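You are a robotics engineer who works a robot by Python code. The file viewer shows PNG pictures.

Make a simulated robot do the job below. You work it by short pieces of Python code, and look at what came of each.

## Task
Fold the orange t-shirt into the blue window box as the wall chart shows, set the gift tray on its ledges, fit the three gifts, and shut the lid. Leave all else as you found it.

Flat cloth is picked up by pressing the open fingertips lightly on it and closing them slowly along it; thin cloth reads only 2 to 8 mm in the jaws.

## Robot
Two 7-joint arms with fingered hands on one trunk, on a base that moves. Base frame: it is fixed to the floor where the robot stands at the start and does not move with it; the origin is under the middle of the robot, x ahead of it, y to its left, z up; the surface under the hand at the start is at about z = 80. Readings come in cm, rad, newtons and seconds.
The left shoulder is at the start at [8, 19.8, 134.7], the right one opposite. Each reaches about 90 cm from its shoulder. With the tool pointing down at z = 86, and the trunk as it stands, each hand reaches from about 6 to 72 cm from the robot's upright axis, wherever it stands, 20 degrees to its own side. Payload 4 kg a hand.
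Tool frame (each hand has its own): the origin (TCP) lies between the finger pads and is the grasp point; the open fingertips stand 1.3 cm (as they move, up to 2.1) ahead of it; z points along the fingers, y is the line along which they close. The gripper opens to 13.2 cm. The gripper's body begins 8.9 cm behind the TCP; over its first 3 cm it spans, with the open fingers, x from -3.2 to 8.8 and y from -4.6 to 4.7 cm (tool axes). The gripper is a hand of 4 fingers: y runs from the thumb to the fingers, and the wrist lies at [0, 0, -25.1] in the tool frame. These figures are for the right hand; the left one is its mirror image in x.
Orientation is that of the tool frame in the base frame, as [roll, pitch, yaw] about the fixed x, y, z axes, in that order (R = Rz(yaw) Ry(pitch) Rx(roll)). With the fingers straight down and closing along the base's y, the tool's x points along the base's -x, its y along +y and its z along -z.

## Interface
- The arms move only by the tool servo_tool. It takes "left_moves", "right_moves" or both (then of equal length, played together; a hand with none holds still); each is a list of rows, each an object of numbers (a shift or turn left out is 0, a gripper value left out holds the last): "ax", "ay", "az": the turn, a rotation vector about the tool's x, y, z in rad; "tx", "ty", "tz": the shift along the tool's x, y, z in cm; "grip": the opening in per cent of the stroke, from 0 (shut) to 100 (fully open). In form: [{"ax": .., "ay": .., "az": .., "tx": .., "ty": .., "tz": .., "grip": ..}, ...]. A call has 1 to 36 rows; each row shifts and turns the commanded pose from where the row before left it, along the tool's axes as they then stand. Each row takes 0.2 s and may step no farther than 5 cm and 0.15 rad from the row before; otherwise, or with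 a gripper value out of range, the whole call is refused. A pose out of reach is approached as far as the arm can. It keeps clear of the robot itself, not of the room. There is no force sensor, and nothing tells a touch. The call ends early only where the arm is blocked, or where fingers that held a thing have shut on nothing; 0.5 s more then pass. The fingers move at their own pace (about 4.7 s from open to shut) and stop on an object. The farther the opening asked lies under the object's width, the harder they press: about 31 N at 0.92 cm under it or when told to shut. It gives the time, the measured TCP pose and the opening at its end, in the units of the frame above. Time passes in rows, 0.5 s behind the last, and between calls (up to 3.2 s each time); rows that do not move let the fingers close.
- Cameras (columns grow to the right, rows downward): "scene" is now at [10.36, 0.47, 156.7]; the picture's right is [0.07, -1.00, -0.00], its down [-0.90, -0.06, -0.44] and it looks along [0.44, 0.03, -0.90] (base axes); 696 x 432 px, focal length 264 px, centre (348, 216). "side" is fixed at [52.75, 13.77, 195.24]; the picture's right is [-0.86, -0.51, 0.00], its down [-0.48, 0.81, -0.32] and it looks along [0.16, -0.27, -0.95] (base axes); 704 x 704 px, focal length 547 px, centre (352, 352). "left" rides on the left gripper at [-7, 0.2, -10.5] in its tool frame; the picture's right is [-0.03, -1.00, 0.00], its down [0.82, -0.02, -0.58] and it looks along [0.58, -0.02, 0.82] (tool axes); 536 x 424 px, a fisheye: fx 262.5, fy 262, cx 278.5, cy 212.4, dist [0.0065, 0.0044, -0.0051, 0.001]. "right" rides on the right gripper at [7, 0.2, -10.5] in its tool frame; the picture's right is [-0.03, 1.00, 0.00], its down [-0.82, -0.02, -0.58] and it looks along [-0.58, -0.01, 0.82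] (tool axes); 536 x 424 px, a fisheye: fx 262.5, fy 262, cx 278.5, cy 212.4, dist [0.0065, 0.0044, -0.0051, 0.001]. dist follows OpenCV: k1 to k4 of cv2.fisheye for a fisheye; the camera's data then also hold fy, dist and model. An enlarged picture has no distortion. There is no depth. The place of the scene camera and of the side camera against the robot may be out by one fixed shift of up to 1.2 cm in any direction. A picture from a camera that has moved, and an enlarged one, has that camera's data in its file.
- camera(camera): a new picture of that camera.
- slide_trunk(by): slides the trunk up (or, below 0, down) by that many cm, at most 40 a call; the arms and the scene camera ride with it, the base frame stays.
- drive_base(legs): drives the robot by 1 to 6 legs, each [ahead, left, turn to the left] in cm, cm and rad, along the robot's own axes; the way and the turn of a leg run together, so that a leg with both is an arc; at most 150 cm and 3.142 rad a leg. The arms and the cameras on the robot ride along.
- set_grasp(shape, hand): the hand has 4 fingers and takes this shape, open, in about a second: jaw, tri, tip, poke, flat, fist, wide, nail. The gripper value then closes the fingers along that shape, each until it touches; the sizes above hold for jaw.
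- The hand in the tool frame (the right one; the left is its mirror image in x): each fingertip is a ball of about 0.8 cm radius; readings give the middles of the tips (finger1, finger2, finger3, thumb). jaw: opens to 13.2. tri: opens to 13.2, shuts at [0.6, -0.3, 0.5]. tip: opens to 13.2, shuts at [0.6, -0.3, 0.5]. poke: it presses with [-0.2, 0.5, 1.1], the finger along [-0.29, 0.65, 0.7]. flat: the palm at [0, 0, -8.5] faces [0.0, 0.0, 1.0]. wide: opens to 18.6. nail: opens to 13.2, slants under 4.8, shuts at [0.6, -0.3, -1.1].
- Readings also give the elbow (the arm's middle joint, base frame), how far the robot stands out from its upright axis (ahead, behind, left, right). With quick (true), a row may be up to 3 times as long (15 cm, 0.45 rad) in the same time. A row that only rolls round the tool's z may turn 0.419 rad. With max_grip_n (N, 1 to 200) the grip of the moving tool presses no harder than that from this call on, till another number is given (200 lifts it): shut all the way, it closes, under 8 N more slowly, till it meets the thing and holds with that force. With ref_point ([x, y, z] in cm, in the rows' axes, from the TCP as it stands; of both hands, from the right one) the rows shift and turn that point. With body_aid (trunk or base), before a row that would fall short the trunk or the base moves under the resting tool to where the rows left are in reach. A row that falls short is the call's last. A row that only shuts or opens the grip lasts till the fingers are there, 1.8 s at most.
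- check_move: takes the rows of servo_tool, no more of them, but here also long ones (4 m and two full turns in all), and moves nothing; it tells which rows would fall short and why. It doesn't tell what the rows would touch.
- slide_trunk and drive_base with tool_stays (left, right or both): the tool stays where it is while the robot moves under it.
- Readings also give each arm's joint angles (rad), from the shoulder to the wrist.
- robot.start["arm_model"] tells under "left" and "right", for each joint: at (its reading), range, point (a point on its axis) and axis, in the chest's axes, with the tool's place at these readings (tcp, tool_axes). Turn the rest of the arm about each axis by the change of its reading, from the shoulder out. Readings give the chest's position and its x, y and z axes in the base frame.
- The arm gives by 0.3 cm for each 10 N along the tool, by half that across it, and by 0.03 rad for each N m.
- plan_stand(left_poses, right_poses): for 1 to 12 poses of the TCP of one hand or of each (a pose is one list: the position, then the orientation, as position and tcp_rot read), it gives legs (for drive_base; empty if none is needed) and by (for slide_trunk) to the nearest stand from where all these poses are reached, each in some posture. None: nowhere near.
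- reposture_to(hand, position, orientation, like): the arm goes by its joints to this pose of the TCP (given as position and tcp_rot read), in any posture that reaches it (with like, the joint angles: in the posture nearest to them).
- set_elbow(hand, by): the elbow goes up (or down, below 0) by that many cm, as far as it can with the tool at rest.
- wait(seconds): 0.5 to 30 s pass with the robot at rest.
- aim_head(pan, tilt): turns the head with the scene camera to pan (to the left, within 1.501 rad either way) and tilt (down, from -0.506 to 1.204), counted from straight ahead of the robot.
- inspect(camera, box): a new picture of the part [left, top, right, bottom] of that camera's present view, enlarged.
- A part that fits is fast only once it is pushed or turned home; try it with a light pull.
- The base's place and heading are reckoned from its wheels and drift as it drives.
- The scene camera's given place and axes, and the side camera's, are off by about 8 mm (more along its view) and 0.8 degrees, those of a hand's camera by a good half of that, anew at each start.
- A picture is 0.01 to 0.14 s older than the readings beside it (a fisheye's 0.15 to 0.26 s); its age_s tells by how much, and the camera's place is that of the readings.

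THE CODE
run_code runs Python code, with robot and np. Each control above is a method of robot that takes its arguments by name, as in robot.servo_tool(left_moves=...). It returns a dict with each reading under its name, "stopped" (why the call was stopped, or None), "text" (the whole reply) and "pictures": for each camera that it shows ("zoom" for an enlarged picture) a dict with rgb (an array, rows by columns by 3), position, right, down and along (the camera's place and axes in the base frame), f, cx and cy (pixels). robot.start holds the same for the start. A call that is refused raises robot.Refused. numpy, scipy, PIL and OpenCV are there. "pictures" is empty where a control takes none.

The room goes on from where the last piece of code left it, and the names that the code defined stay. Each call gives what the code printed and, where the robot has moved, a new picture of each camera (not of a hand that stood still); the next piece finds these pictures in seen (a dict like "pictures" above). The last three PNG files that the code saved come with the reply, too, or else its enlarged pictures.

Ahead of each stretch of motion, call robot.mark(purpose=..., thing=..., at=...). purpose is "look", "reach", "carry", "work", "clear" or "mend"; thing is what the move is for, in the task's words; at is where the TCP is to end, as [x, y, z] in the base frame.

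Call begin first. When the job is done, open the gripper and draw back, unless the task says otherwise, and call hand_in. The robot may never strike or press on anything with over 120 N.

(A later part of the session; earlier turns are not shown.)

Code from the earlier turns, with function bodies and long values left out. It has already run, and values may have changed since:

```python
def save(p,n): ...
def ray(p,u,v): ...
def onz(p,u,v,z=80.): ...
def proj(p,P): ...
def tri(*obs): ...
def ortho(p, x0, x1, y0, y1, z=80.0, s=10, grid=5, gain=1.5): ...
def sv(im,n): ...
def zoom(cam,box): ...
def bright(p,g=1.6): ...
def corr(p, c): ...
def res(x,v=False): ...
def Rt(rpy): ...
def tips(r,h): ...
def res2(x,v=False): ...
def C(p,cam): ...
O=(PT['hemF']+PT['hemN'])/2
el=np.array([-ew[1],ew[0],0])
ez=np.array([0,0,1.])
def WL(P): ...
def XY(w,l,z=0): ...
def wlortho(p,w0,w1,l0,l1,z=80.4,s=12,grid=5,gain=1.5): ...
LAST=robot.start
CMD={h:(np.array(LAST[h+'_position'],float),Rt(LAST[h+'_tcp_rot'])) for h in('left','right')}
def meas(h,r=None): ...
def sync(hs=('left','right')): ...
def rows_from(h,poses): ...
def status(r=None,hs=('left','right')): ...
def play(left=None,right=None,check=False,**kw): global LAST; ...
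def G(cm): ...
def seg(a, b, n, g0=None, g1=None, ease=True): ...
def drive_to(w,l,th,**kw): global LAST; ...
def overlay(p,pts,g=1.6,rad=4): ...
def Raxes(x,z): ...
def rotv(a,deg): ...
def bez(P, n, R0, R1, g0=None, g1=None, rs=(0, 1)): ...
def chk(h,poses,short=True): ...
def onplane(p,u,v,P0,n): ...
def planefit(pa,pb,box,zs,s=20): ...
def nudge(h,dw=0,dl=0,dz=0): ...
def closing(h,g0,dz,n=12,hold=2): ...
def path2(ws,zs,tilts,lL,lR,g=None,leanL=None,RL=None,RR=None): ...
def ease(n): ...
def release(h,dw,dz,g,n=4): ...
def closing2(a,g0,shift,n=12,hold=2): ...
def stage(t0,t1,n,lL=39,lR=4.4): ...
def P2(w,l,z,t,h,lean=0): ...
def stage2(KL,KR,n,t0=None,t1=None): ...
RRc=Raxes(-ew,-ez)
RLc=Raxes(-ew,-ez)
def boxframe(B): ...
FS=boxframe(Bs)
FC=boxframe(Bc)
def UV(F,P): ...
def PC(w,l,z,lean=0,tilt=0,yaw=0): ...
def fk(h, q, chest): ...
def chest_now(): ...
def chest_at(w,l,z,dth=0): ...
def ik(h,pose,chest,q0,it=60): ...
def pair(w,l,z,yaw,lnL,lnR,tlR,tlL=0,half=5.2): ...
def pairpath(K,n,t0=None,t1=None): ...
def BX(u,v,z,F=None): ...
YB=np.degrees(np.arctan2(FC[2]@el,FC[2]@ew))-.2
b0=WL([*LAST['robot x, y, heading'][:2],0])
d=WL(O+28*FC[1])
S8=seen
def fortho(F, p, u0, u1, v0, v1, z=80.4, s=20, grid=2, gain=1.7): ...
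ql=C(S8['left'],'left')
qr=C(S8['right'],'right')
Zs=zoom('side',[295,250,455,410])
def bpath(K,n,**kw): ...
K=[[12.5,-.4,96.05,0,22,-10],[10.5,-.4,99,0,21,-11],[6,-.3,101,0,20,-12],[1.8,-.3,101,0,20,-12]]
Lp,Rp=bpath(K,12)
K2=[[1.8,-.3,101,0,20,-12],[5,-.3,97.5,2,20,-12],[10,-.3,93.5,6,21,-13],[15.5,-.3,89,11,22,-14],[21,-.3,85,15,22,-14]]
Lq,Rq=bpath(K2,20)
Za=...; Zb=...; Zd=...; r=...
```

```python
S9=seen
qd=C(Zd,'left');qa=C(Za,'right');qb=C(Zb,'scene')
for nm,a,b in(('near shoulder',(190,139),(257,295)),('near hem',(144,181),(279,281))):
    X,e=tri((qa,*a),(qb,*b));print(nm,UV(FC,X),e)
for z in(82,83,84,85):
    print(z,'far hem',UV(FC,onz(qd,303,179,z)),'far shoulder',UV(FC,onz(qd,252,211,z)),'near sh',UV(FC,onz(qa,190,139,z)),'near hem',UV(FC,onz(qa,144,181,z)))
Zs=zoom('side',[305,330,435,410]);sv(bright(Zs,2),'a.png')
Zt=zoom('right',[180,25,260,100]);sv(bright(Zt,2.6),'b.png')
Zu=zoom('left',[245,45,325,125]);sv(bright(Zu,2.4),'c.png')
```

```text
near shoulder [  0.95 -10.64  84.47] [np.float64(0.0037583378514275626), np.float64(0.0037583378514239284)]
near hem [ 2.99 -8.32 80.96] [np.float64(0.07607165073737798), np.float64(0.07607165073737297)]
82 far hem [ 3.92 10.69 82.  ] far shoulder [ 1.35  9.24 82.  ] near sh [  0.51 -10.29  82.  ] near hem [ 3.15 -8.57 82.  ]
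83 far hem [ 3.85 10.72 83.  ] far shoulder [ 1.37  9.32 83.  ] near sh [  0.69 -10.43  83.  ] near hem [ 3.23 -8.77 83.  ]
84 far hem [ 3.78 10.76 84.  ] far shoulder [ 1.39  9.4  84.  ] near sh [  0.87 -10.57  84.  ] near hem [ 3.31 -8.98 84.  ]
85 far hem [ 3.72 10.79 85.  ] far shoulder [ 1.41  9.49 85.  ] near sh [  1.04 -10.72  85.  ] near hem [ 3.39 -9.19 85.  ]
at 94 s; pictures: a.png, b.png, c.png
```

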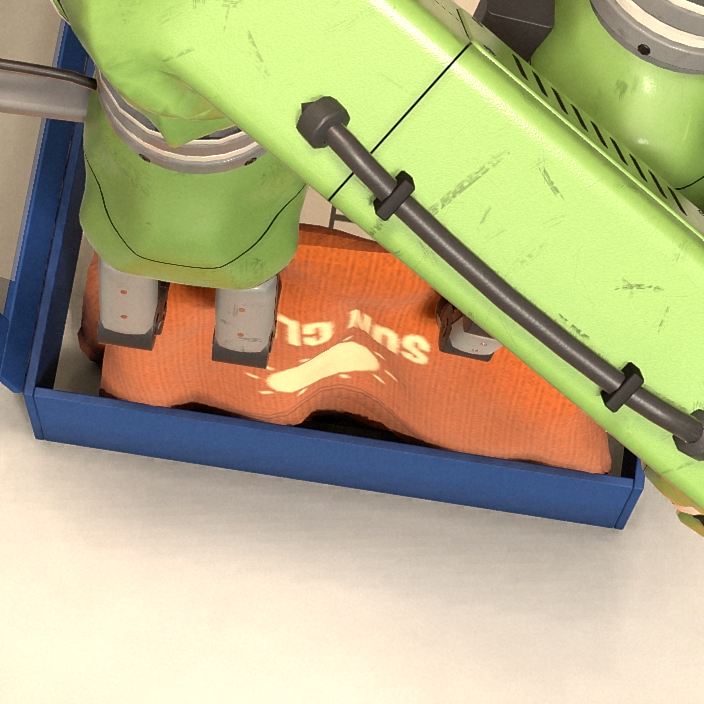

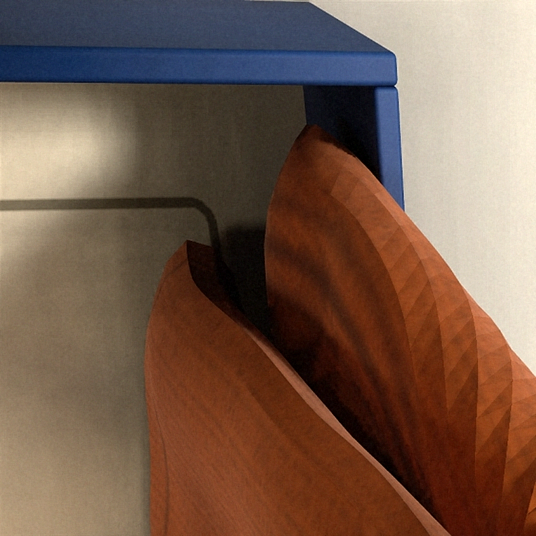

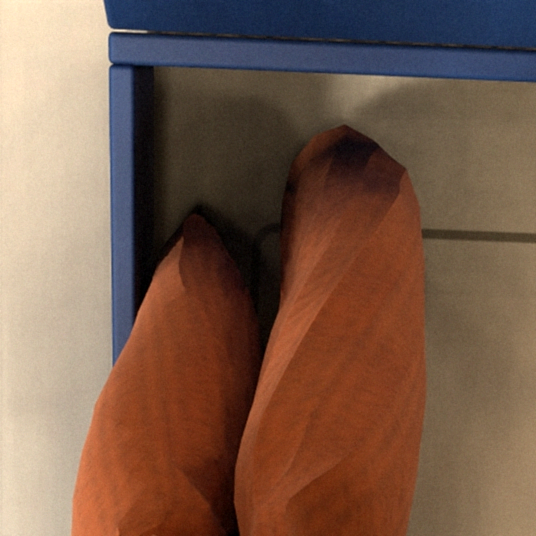

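```python
K=[[1.8,-.3,101,0,20,-12],[2.1,-2.4,101,2,19,-12],[2.4,-4.2,100.8,4,19,-12]]
Lp,Rp=bpath(K,7);r=play(Lp,Rp,check=True)
if 'every row' in r['text']:
    robot.mark(purpose='work',thing='orange t-shirt',at=[float(a) for a in Rp[-1][0]])
    r=play(Lp,Rp);status()
    Zs=zoom('side',[305,330,435,410]);sv(bright(Zs,2),'a.png')
    Zb=zoom('scene',[305,195,385,265]);sv(bright(Zb,2),'b.png')
    Zd=zoom('left',[215,35,355,175]);sv(bright(Zd,2.2),'c.png')
```

```text
every row is in reach
left fingertips at the last pose, as now bent (base frame): [[67.9, -12.7, 100.6], [64.5, -14.0, 100.6], [65.2, -15.8, 100.4], [68.5, -14.4, 100.4]]
right fingertips at the last pose, as now bent (base frame): [[54.9, -17.8, 100.4], [58.1, -16.5, 101.2], [58.9, -18.1, 100.6], [55.6, -19.5, 99.8]]
t 96.0 stopped None chest z 135.0
left wlz [  1.29  -4.39 100.8 ] err [ 0.06 -0.28  0.  ] rot err [ 0.03 -0.11 -0.02] gap 1.23 tipz [100.58 100.6  100.39 100.46] q [-0.382, -0.274, 1.55, 0.695, 1.95, 2.672, -2.19]
right wlz [ -8.98  -5.96 100.76] err [ 0.07 -0.26 -0.04] rot err [ 0.09  0.06 -0.11] gap 1.33 tipz [100.4  101.2  100.61  99.72] q [-0.546, -0.335, 0.764, 1.913, 2.258, 2.683, 0.944]
at 96 s; pictures: scene, right, left, side, a.png, b.png, c.png
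```

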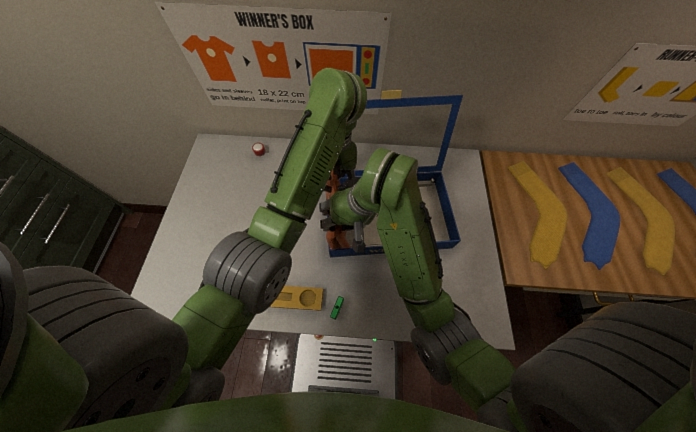

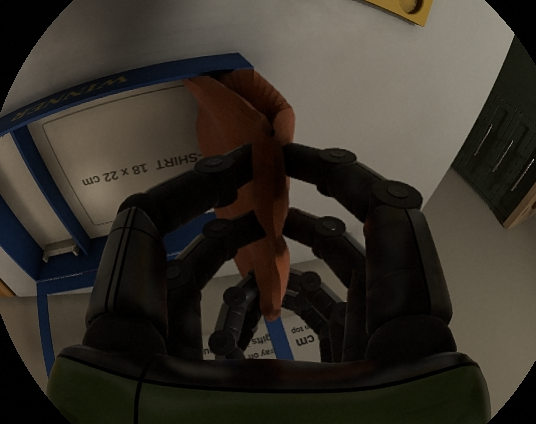

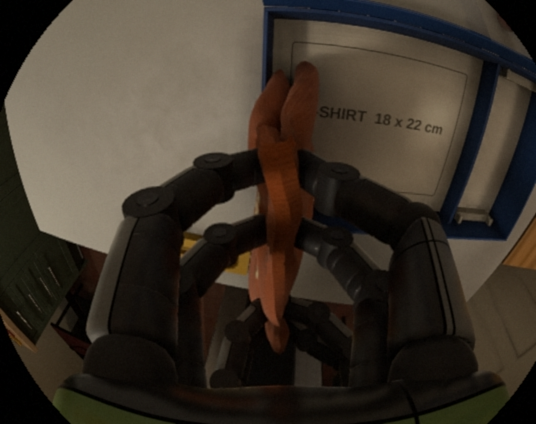

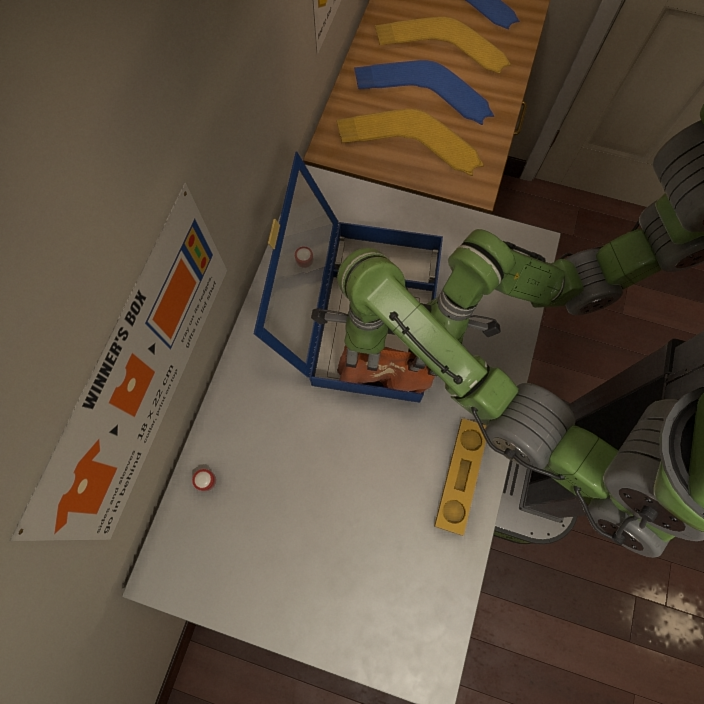

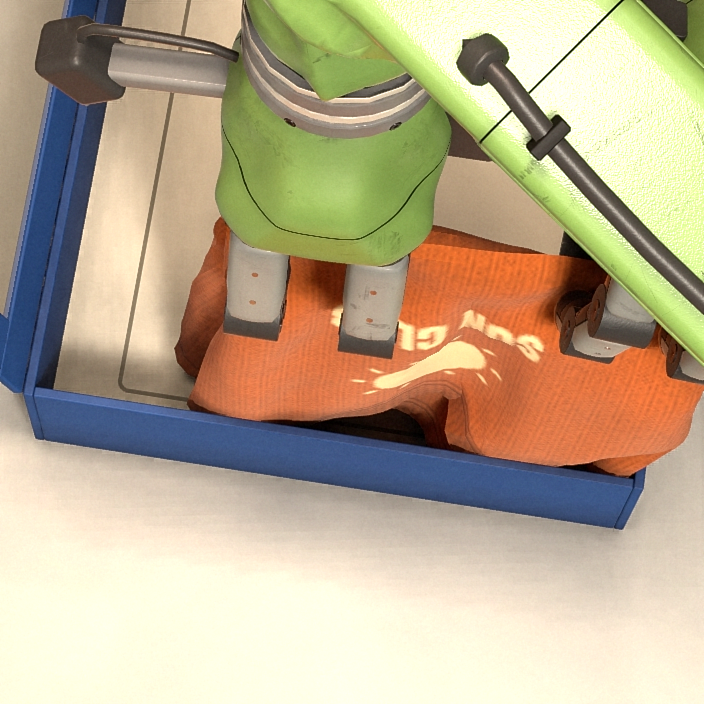

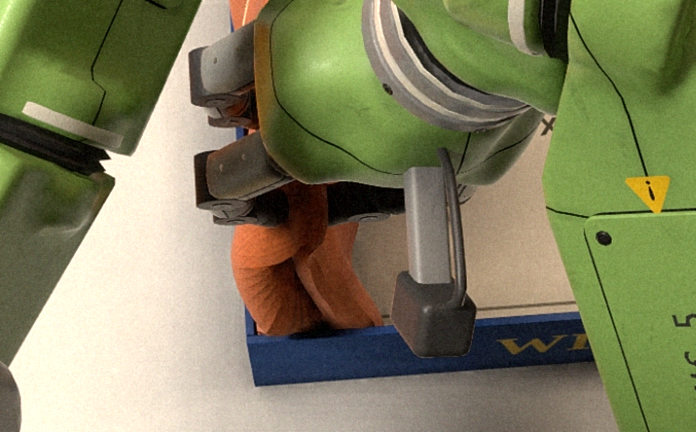

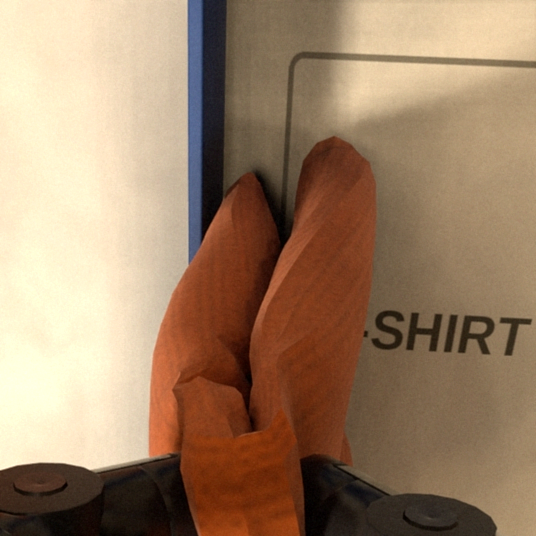

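```python
qd=C(Zd,'left');qs=C(Zs,'side');qb=C(Zb,'scene')
for z in(82,83,84):
    print(z,'far hem',UV(FC,onz(qd,335,137,z)),'far shoulder',UV(FC,onz(qd,251,172,z)),'near hem(scene)',UV(FC,onz(qb,380,322,z)))
Za=zoom('right',[165,45,305,185]);sv(bright(Za,2.6),'a.png')
qa=C(Za,'right')
```

```text
82 far hem [ 4.01  6.84 82.  ] far shoulder [ 1.43  5.84 82.  ] near hem(scene) [ 6.1  -9.75 82.  ]
83 far hem [ 3.99  6.87 83.  ] far shoulder [ 1.49  5.91 83.  ] near hem(scene) [  6.06 -10.09  83.  ]
84 far hem [ 3.96  6.9  84.  ] far shoulder [ 1.55  5.98 84.  ] near hem(scene) [  6.01 -10.44  84.  ]
at 96 s; pictures: a.png
```

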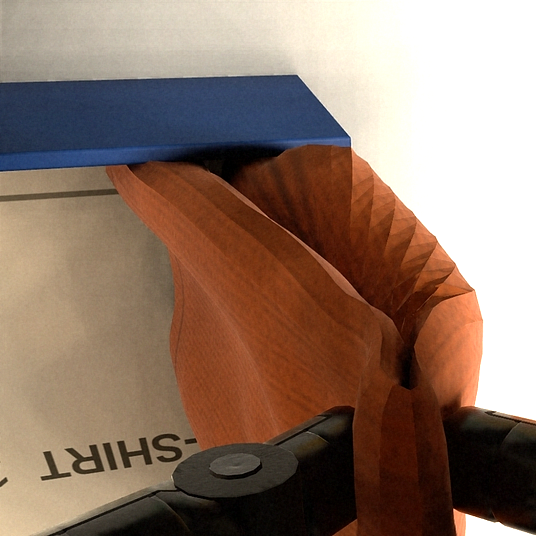

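```python
KD=[[2.4,-4.2,100.8,4,19,-12],[4.6,-3.7,98.3,5,19,-12],[8.3,-3.3,95.2,7,20,-12],[12.6,-2.8,91.6,10,21,-13],[17,-2.3,88,13,22,-13],[20.8,-1.9,85,14,22,-13]]
Lp,Rp=bpath(KD,25);r=play(Lp,Rp,check=True)
if 'every row' in r['text']:
    robot.mark(purpose='carry',thing='orange t-shirt',at=[float(a) for a in Rp[-1][0]])
    r=play(Lp[:11],Rp[:11]);status()
    Zs=zoom('side',[305,290,445,410]);sv(bright(Zs,2),'a.png')
    Za=zoom('right',[165,35,345,185]);sv(bright(Za,2.6),'b.png')
    Zd=zoom('left',[165,35,355,195]);sv(bright(Zd,2.2),'c.png')
```

```text
every row is in reach
left fingertips at the last pose, as now bent (base frame): [[76.9, -28.9, 84.9], [73.5, -30.1, 84.9], [74.2, -31.8, 84.5], [77.6, -30.5, 84.5]]
right fingertips at the last pose, as now bent (base frame): [[63.9, -33.9, 84.6], [67.2, -32.6, 85.4], [68.0, -34.2, 84.7], [64.7, -35.6, 83.9]]
t 99.6 stopped None chest z 135.0
left wlz [  3.35 -10.86  94.45] err [ 0.08 -0.27 -0.06] rot err [-0.04 -0.02 -0.14] gap 1.23 tipz [94.28 94.31 93.99 94.06] q [-0.52, 0.026, 1.127, 0.691, 2.058, 2.487, -1.911]
right wlz [ -6.9  -12.46  94.5 ] err [ 0.12 -0.28 -0.01] rot err [0.04 0.22 0.12] gap 1.33 tipz [94.16 94.96 94.33 93.44] q [-0.295, -0.344, 0.536, 1.979, 2.546, 2.431, 0.897]
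at 100 s; pictures: scene, right, left, side, a.png, b.png, c.png
```

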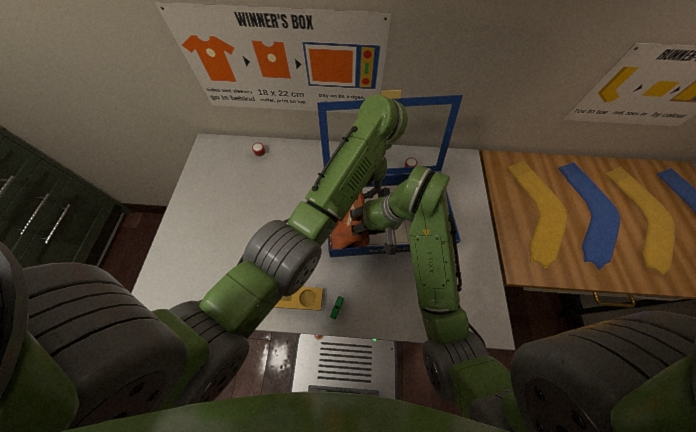

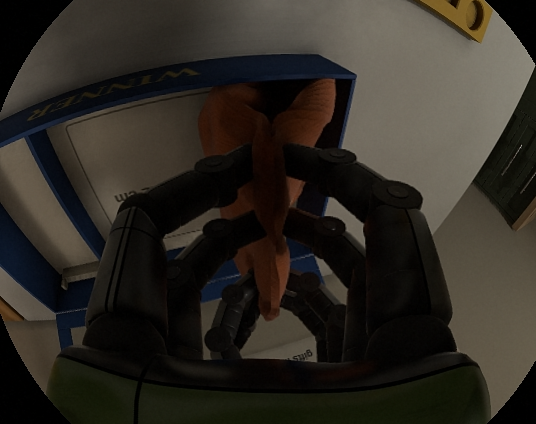

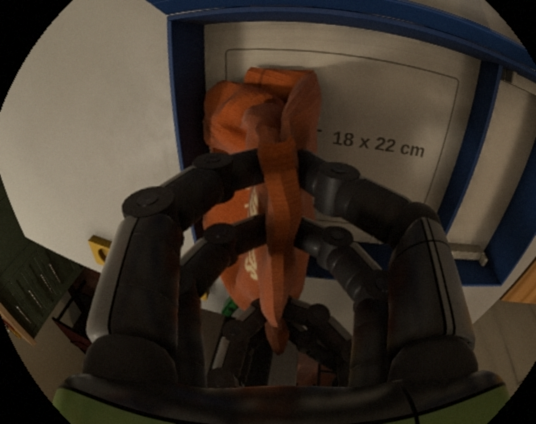

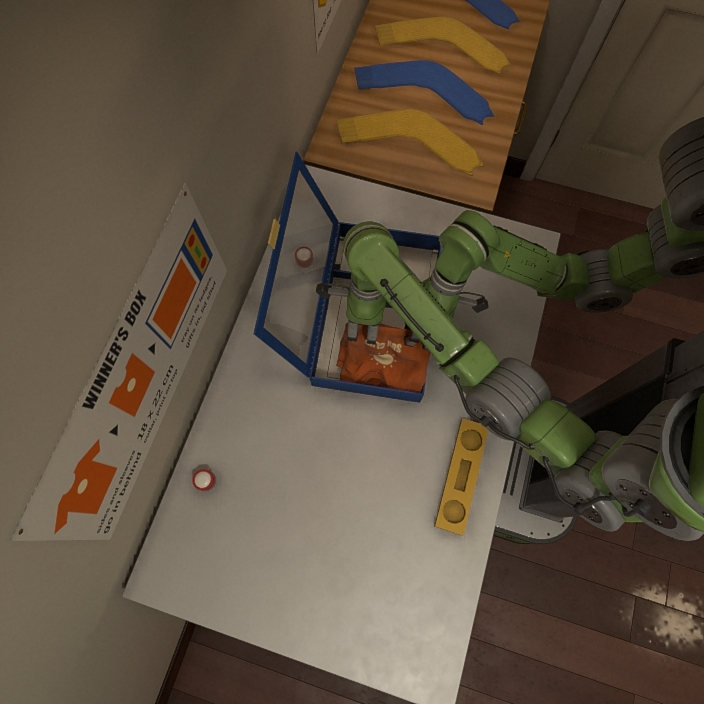

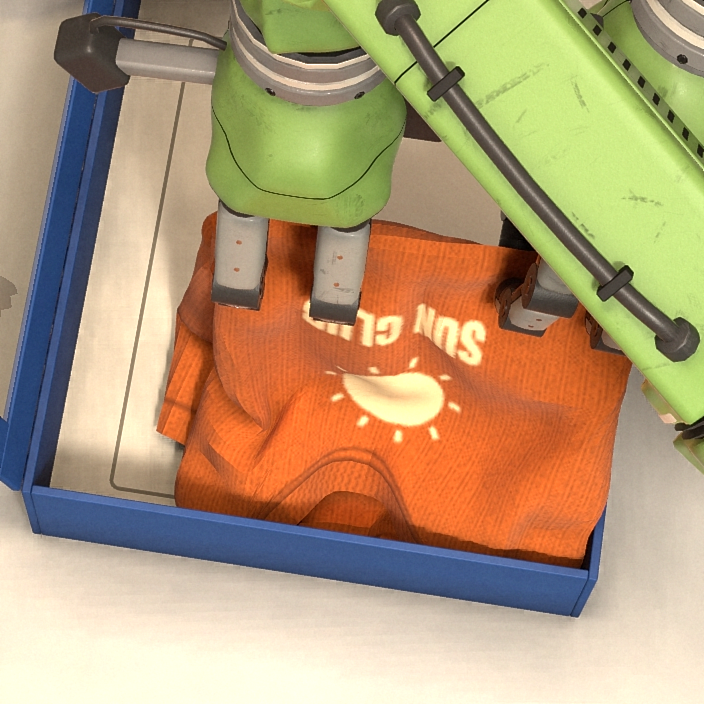

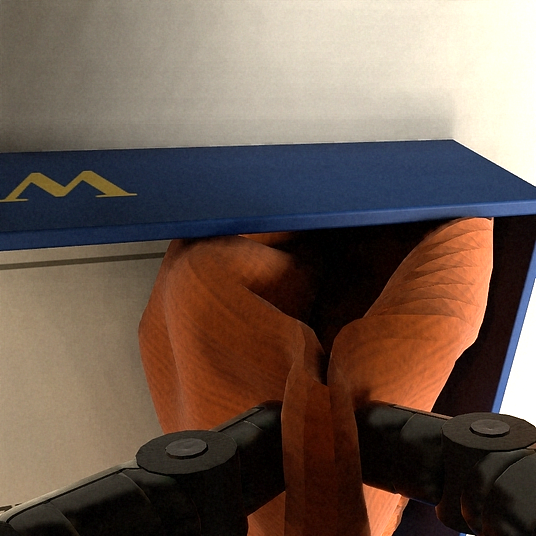

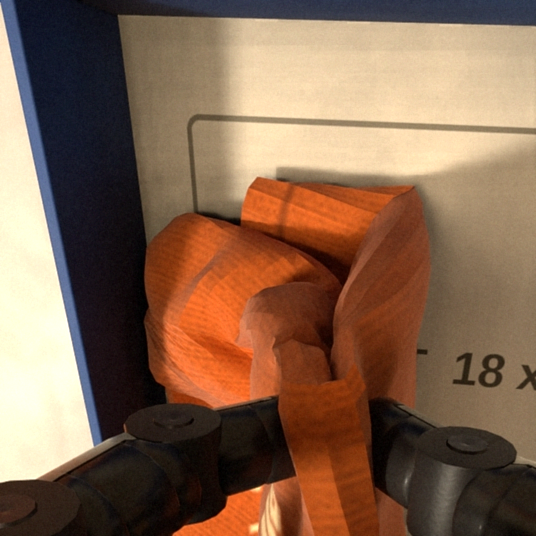

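```python
Zb=zoom('scene',[318,200,388,260]);sv(bright(Zb,2.2),'a.png')
Zd=zoom('left',[175,70,275,250]);sv(bright(Zd,2.6),'b.png')
Za=zoom('right',[260,60,370,230]);sv(bright(Za,3.2),'c.png')
```

```text
at 100 s; pictures: a.png, b.png, c.png
```

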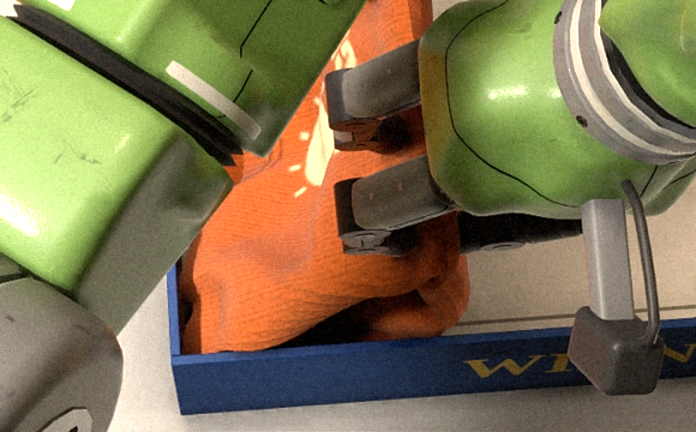

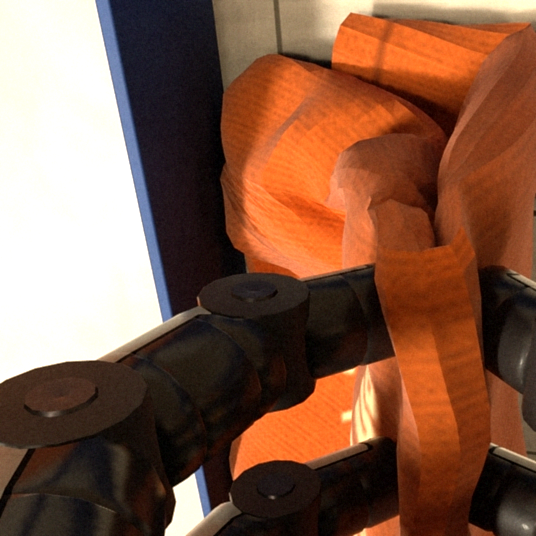

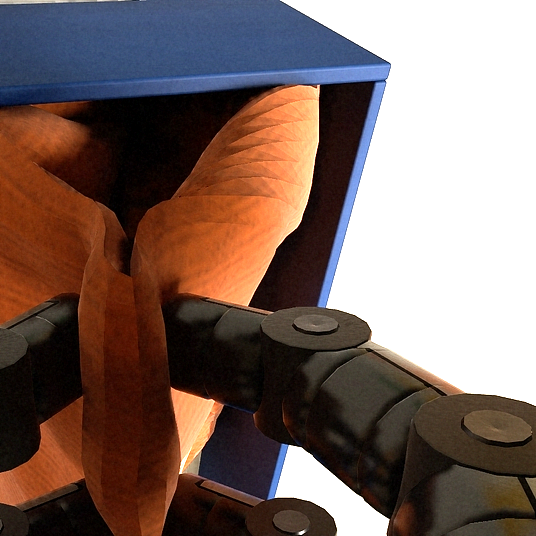

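```python
c0=(UV(FC,CMD['left'][0])+UV(FC,CMD['right'][0]))/2;print(c0)
KD=[[c0[0],c0[1],c0[2],7.6,20.2,-12.2],[13.4,-2.8,91.6,10,21,-13],[17.5,-2.3,88.2,11,22,-13],[20.6,-2,85.8,11,22,-13],[22.2,-1.9,84.8,11,22,-13]]
Lp,Rp=bpath(KD,16);r=play(Lp,Rp,check=True)
if 'every row' in r['text']:
    r=play(Lp,Rp);status()
    Zs=zoom('side',[295,250,455,410]);sv(fortho(FS,C(Zs,'side'),-2,30,-14,14,z=81.5),'a.png')
    Za=zoom('right',[165,35,425,235]);sv(bright(Za,2.6),'b.png')
    Zd=zoom('left',[65,35,355,275]);sv(bright(Zd,2.),'c.png')
```

```text
[ 9.12 -3.21 94.51]
every row is in reach
left fingertips at the last pose, as now bent (base frame): [[77.4, -30.2, 84.6], [74.0, -31.4, 84.7], [74.7, -33.2, 84.3], [78.1, -31.8, 84.3]]
right fingertips at the last pose, as now bent (base frame): [[64.4, -35.2, 84.4], [67.7, -33.9, 85.2], [68.5, -35.5, 84.5], [65.2, -36.9, 83.6]]
t 104.0 stopped None chest z 135.0
left wlz [  6.69 -23.62  84.71] err [ 0.08 -0.31 -0.09] rot err [0.11 0.29 0.09] gap 1.23 tipz [84.6  84.65 84.21 84.26] q [-0.702, 0.918, 0.091, 0.37, 2.431, 1.848, -1.288]
right wlz [ -3.65 -25.13  84.71] err [ 0.03 -0.23 -0.09] rot err [-0.02 -0.01 -0.03] gap 1.33 tipz [84.37 85.23 84.56 83.6 ] q [0.171, -0.284, 0.356, 1.784, 2.822, 2.175, 0.548]
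at 104 s; pictures: scene, right, left, side, a.png, b.png, c.png
```

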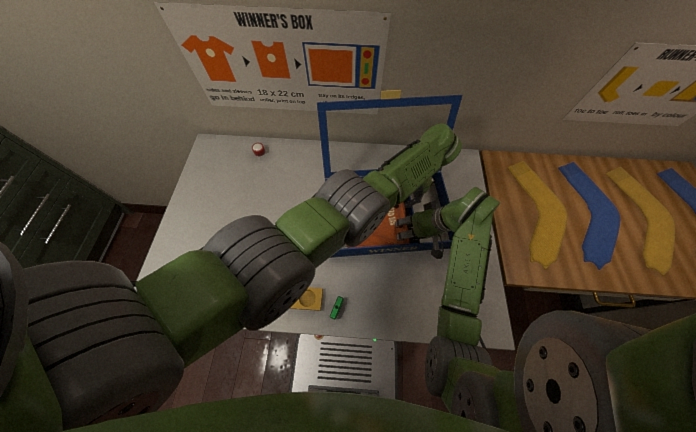

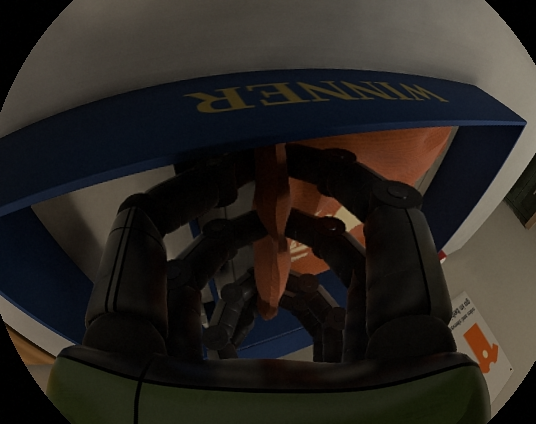

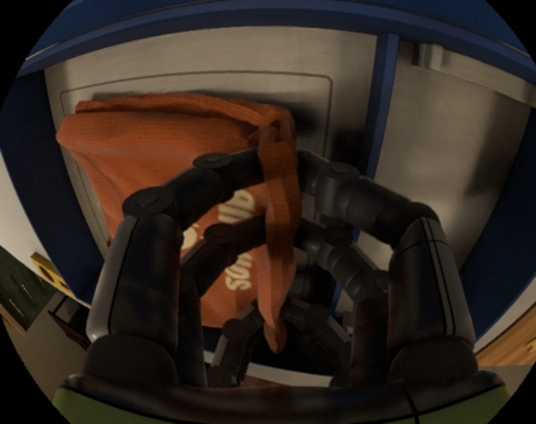

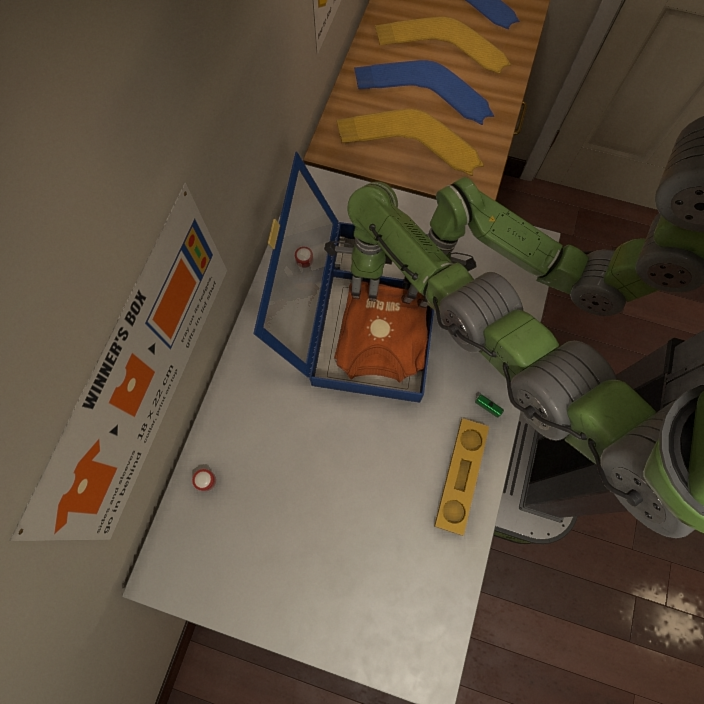

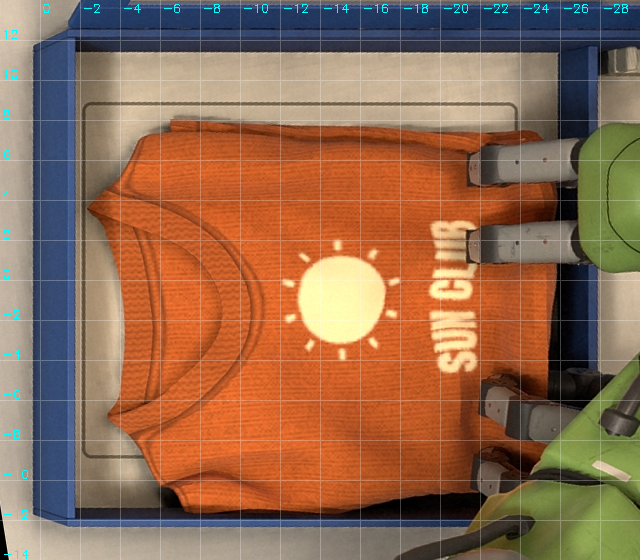

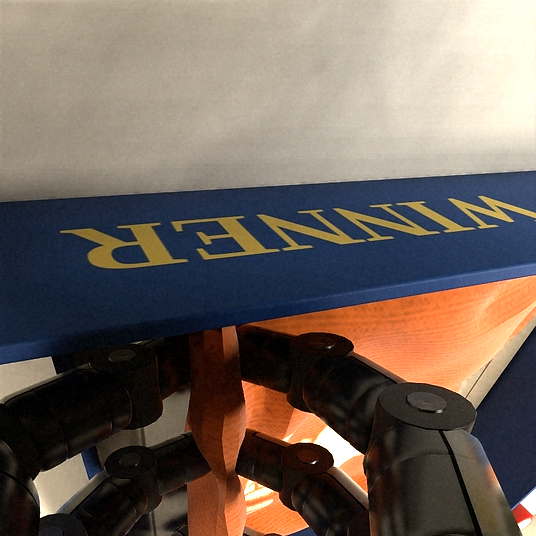

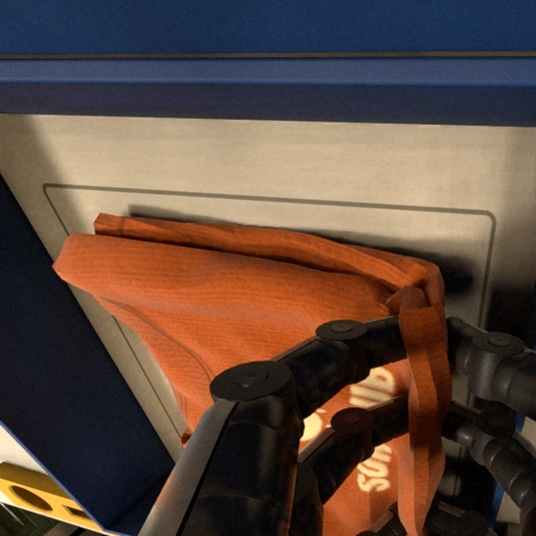

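```python
eu,ev=FC[1],FC[2]
def rel2(h,g):
    a=CMD[h];out=[]
    for i,(du,dz) in enumerate(((.0,.25),(.1,.55),(.2,.85),(.35,1.15)),1): out.append((a[0]+du*eu+dz*ez,a[1],G(.6+(g-.6)*i/4)))
    out.append((a[0]+.9*eu+2.3*ez,a[1],G(g+.3)));out.append((a[0]+1.3*eu+4*ez,a[1],G(g+.6)))
    return out
Lp=rel2('left',3.);Rp=rel2('right',3.)
RBx=rotv(ez,YB)@RRc
LA=(XY(16,22,93),rotv(ez,12)@rotv(el,-22)@RLc)
Lp+=bez([Lp[-1][0],BX(22,3,98),XY(2,2,102),XY(6,22,98),LA[0]],22,Lp[-1][1],LA[1],G(3.6),G(6.5))
tail=bez([Rp[-1][0],BX(24,-7,96),BX(20,-8,97),BX(16,-7,96)],16,Rp[-1][1],RBx,G(3.6),G(7))
Rp+=tail+[tail[-1]]*6
for a,b in zip(Lp[::3],Rp[::3]): print(UV(FC,a[0]),'cam',UV(FC,a[0]+a[1]@np.array([-9.7,0,-12.7])),UV(FC,b[0]))
r=play(Lp,Rp,check=True)
if 'every row' in r['text']:
    robot.mark(purpose='clear',thing='orange t-shirt',at=[float(a) for a in Rp[-1][0]])
    r=play(Lp,Rp);status()
    Zs=zoom('side',[295,250,455,410]);sv(fortho(FS,C(Zs,'side'),-2,30,-14,14,z=81.5),'a.png')
    Zb=zoom('scene',[315,165,465,265]);sv(bright(Zb,1.8),'b.png')
    sv(fortho(FC,C(robot.camera(camera='right')['pictures']['right'],'right'),-2,30,-14,14,z=81.5,gain=2.2),'c.png')
```

```text
[22.22  3.3  85.05] cam [24.68 12.99 97.52] [22.18 -7.1  85.05]
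[22.57  3.3  85.95] cam [25.03 12.99 98.42] [22.53 -7.1  85.95]
[23.27  3.27 89.73] cam [ 25.66  12.84 102.3 ] [23.52 -7.09 89.57]
[20.39  3.21 93.16] cam [ 22.51  12.24 106.17] [23.28 -7.15 92.46]
[13.18  3.54 96.45] cam [ 14.94  11.83 109.99] [22.06 -7.33 94.92]
[ 2.51  4.88 98.38] cam [  3.83  12.3  112.48] [19.96 -7.45 96.15]
[-8.56  7.68 98.44] cam [ -7.7   14.16 113.02] [17.67 -7.31 96.29]
[-16.77  11.73  96.94] cam [-16.35  17.3  111.91] [16. -7. 96.]
[-20.61  16.13  94.8 ] cam [-20.57  20.92 110.04] [16. -7. 96.]
[-21.06  19.67  93.  ] cam [-21.29  23.9  108.41] [16. -7. 96.]
every row is in reach
left fingertips at the last pose, as now bent (base frame): [[76.3, 16.1, 93.4], [73.2, 14.8, 92.1], [74.0, 13.1, 92.1], [77.0, 14.5, 93.4]]
right fingertips at the last pose, as now bent (base frame): [[62.2, -29.5, 95.6], [65.5, -28.2, 95.6], [66.2, -30.0, 95.6], [62.8, -31.4, 95.6]]
t 110.7 stopped None chest z 135.0
left wlz [16.   21.94 92.99] err [-0.   -0.06 -0.01] rot err [-0.14  0.25 -0.14] gap 6.41 tipz [93.21 91.82 91.83 93.24] q [0.23, -0.028, 0.979, 0.902, 2.601, 1.777, -2.147]
right wlz [ -4.44 -19.02  95.94] err [ 0.1  -0.24 -0.06] rot err [ 0.02 -0.12 -0.02] gap 6.98 tipz [95.45 95.4  95.42 95.48] q [-0.319, -0.473, 1.19, 1.351, 1.829, 2.878, 0.428]
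at 111 s; pictures: scene, right, left, side, a.png, b.png, c.png
```

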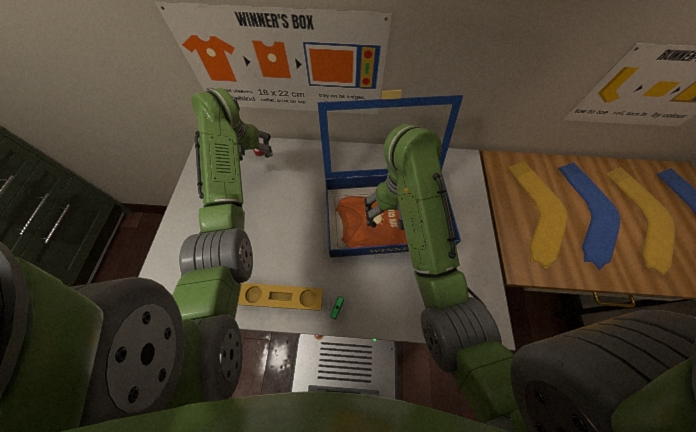

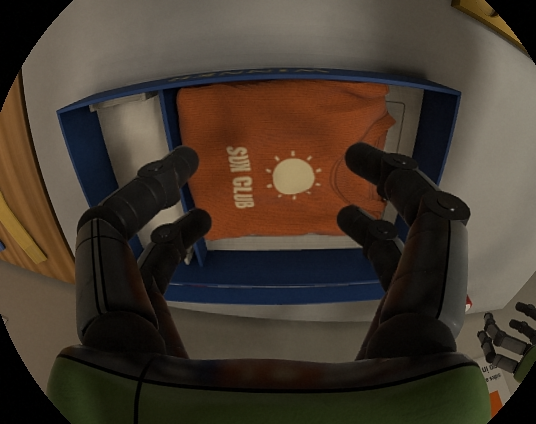

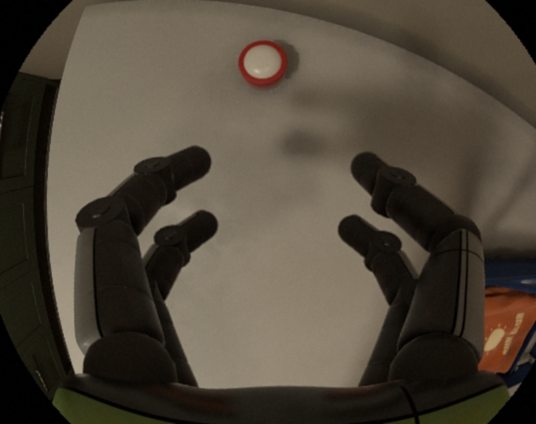

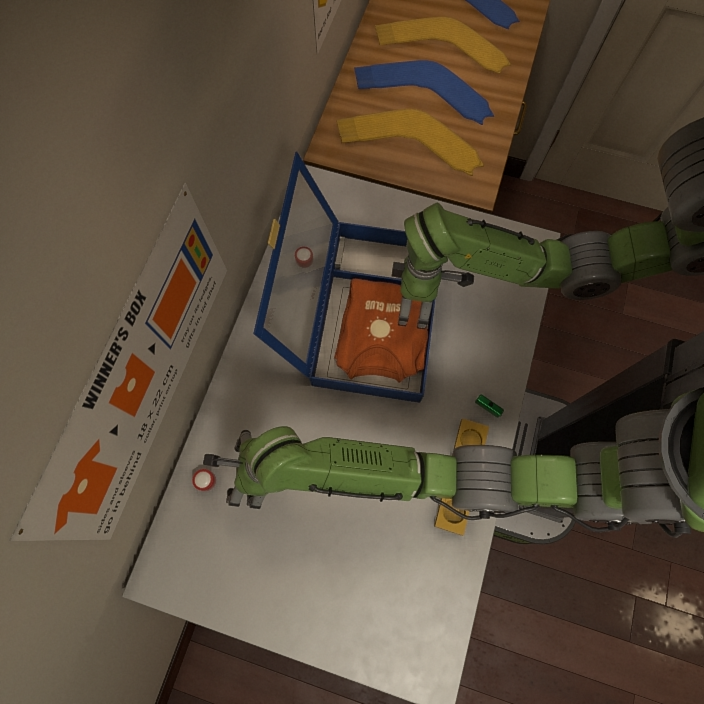

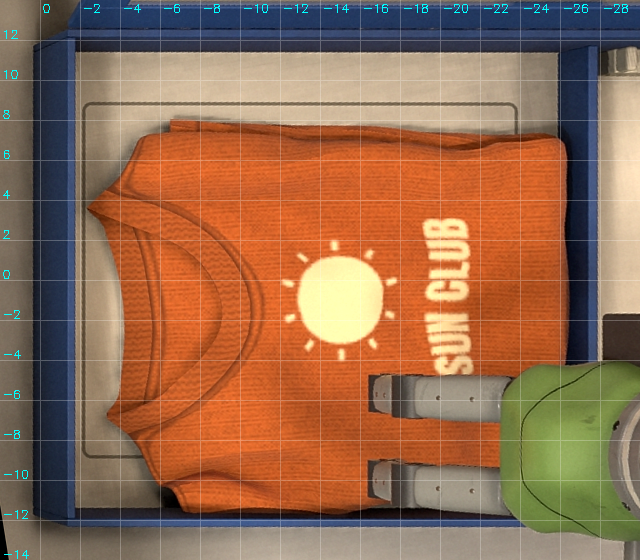

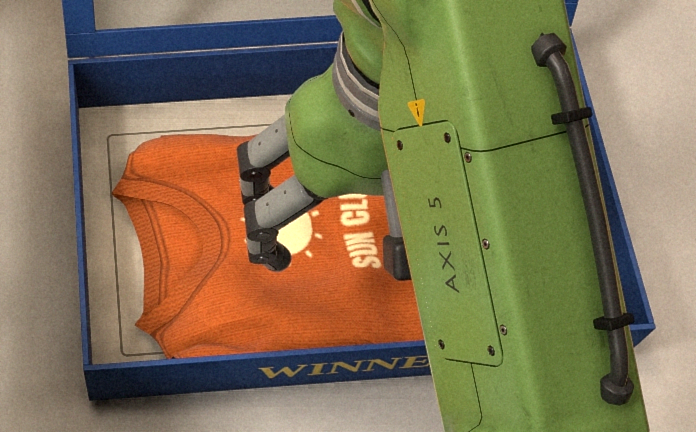

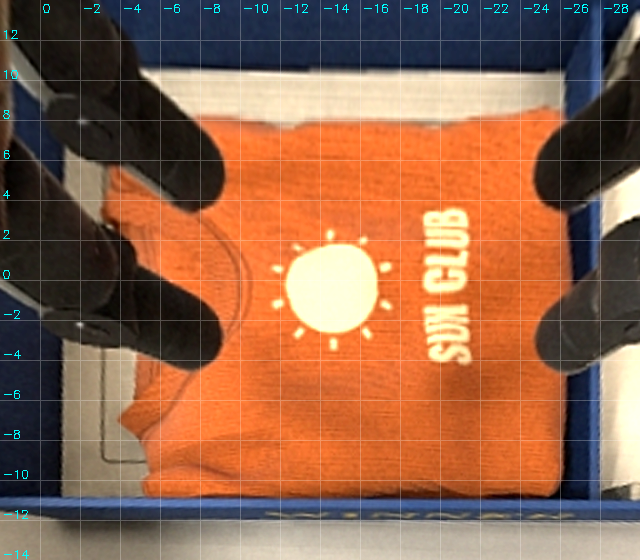

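```python
Zr=zoom('right',[160,60,420,260]);sv(bright(Zr,2.2),'a.png')
sv(bright(Zs,1.7),'b.png')
Zr2=zoom('right',[320,60,420,160]);sv(bright(Zr2,2.6),'c.png')
```

```text
at 111 s; pictures: a.png, b.png, c.png
```

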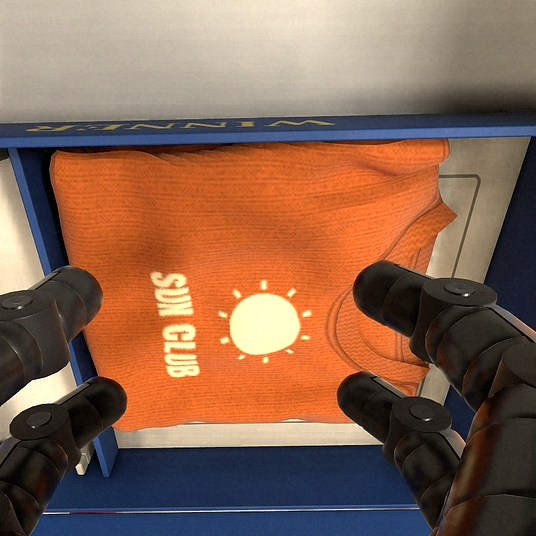

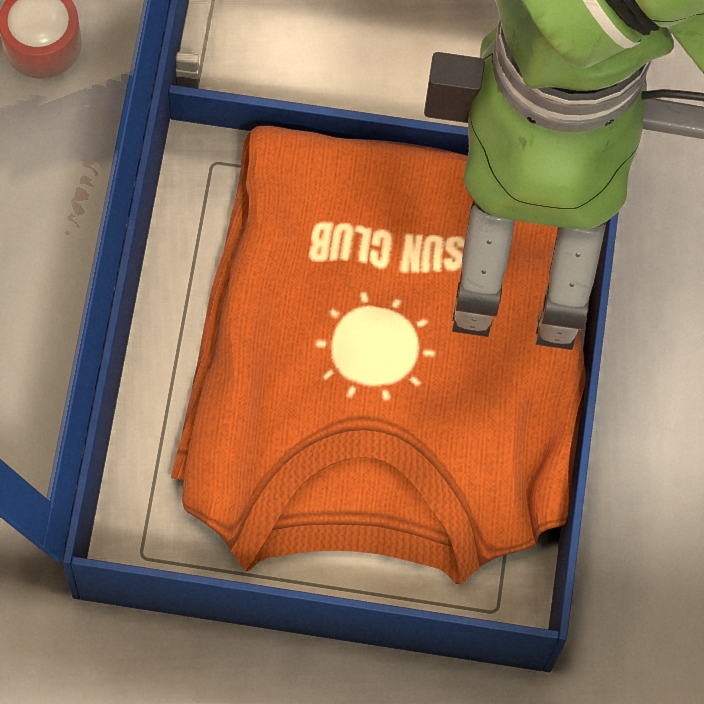

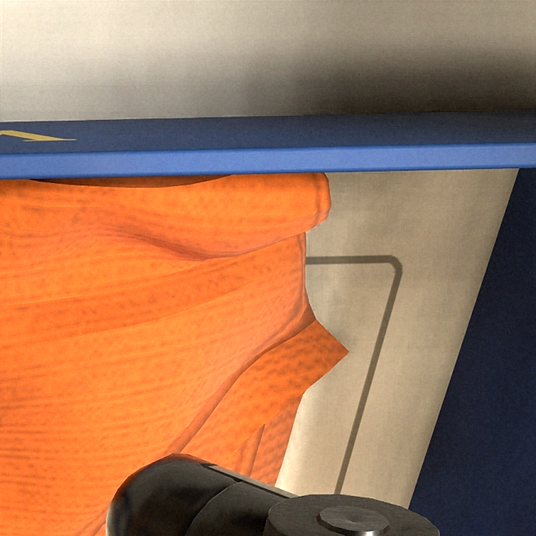

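```python
def inF(F,p):
    q=dict(p);M=np.stack([F[1],F[2],ez]);q['position']=M@(np.array(p['position'])-F[0])
    for k in('right','down','along'): q[k]=M@np.array(p[k])
    return q
a=inF(FS,C(Zs,'side'));b=inF(FC,C(Zr,'right'));c=inF(FC,C(Zb,'scene'))
for nm,ob in(('sun',[(a,375,346),(b,265,324)]),('near tip',[(a,459,584),(b,457,215),(c,135,323)]),('far tip',[(a,248,571),(c,112,192)]),('near shoulder',[(a,560,524),(b,449,150)]),('near sh inner',[(a,537,541),(b,439,170)]),('fold far',[(a,251,129),(b,118,430)]),('far shoulder',[(a,184,510),(c,140,146)]),('neck',[(a,365,417),(b,327,325)]),('outline',[(a,497,610),(b,479,176),(c,123,354)]),('B',[(a,312,262),(b,200,378)])):
    X,e=tri(*ob);print(nm,X,np.round(e,2))
print('fold near',[onz(b,50,153,z) for z in(82,83)],'fold mid',[onz(a,380,140,z) for z in(82,83)],'hem far',onz(a,173,479,80.7))
```

```text
sun [14.62 -1.01 82.53] [0.02 0.02]
near tip [ 3.5  -6.83 80.89] [0.03 0.09 0.1 ]
far tip [ 2.46  3.52 81.33] [0.03 0.03]
near shoulder [  6.3  -10.91  84.4 ] [0.18 0.18]
near sh inner [ 5.84 -9.92 82.77] [0.31 0.31]
fold far [25.21  6.98 83.17] [0.01 0.01]
far shoulder [ 4.87  7.07 81.72] [0.05 0.05]
neck [10.76 -1.02 82.79] [0.02 0.02]
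outline [ 2.57 -8.84 80.41] [0.08 0.07 0.14]
B [18.84  2.87 82.52] [0.18 0.18]
fold near [array([ 25.63, -10.78,  82.  ]), array([ 25.24, -10.9 ,  83.  ])] fold mid [array([26.2 ,  0.36, 82.  ]), array([25.71,  0.34, 83.  ])] hem far [ 6.72  7.99 80.7 ]
at 111 s; pictures: none, as the robot has not moved
```

```python
Zs2=zoom('side',[385,325,445,385]);sv(bright(Zs2,2),'a.png')
Zb2=zoom('scene',[328,215,408,265]);sv(bright(Zb2,2),'b.png')
Zr3=zoom('right',[270,65,400,135]);sv(bright(Zr3,2.4),'c.png')
```

```text
at 111 s; pictures: a.png, b.png, c.png
```

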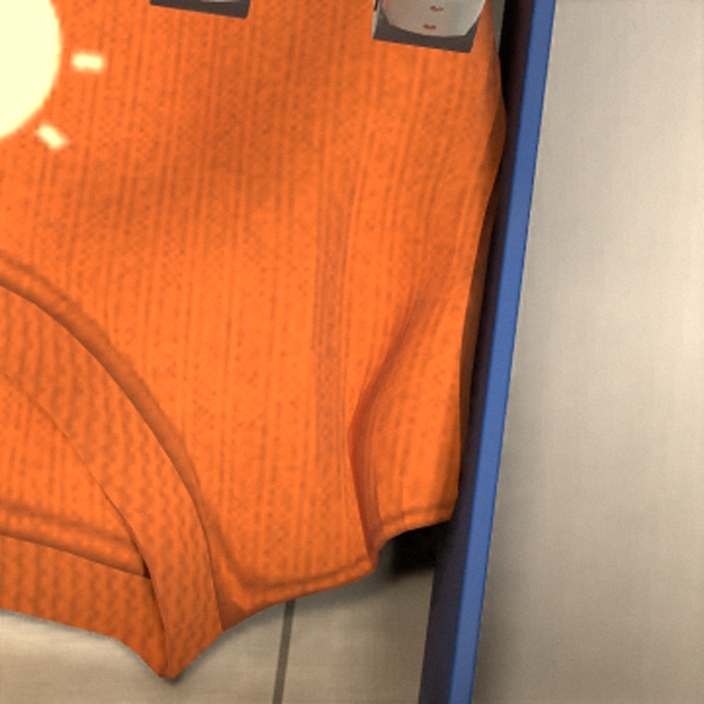

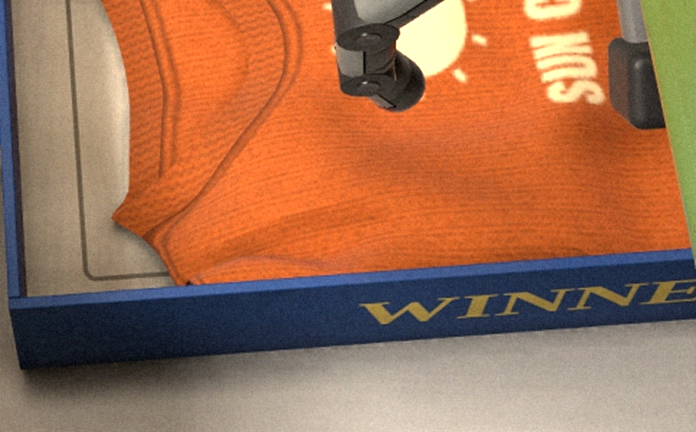

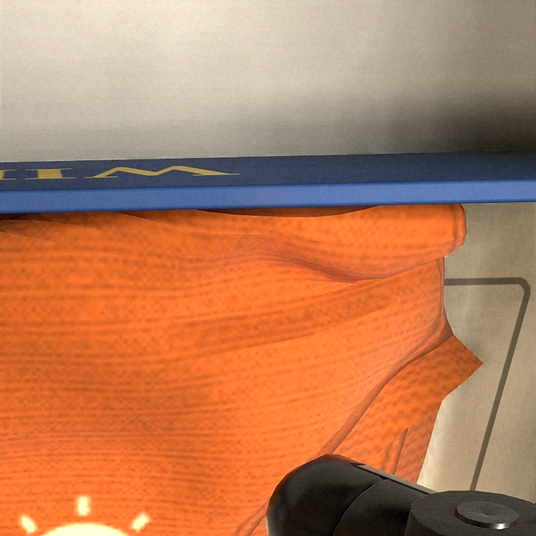

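```python
ZT1=zoom('scene',[232,272,352,330]);sv(bright(ZT1,1.7),'a.png')
ZT2=zoom('side',[425,385,515,475]);sv(bright(ZT2,1.7),'b.png')
sv(wlortho(C(ZT1,'scene'),-32,-17,-12,24,z=81.7,s=25,grid=2),'c.png')
```

```text
at 111 s; pictures: a.png, b.png, c.png
```

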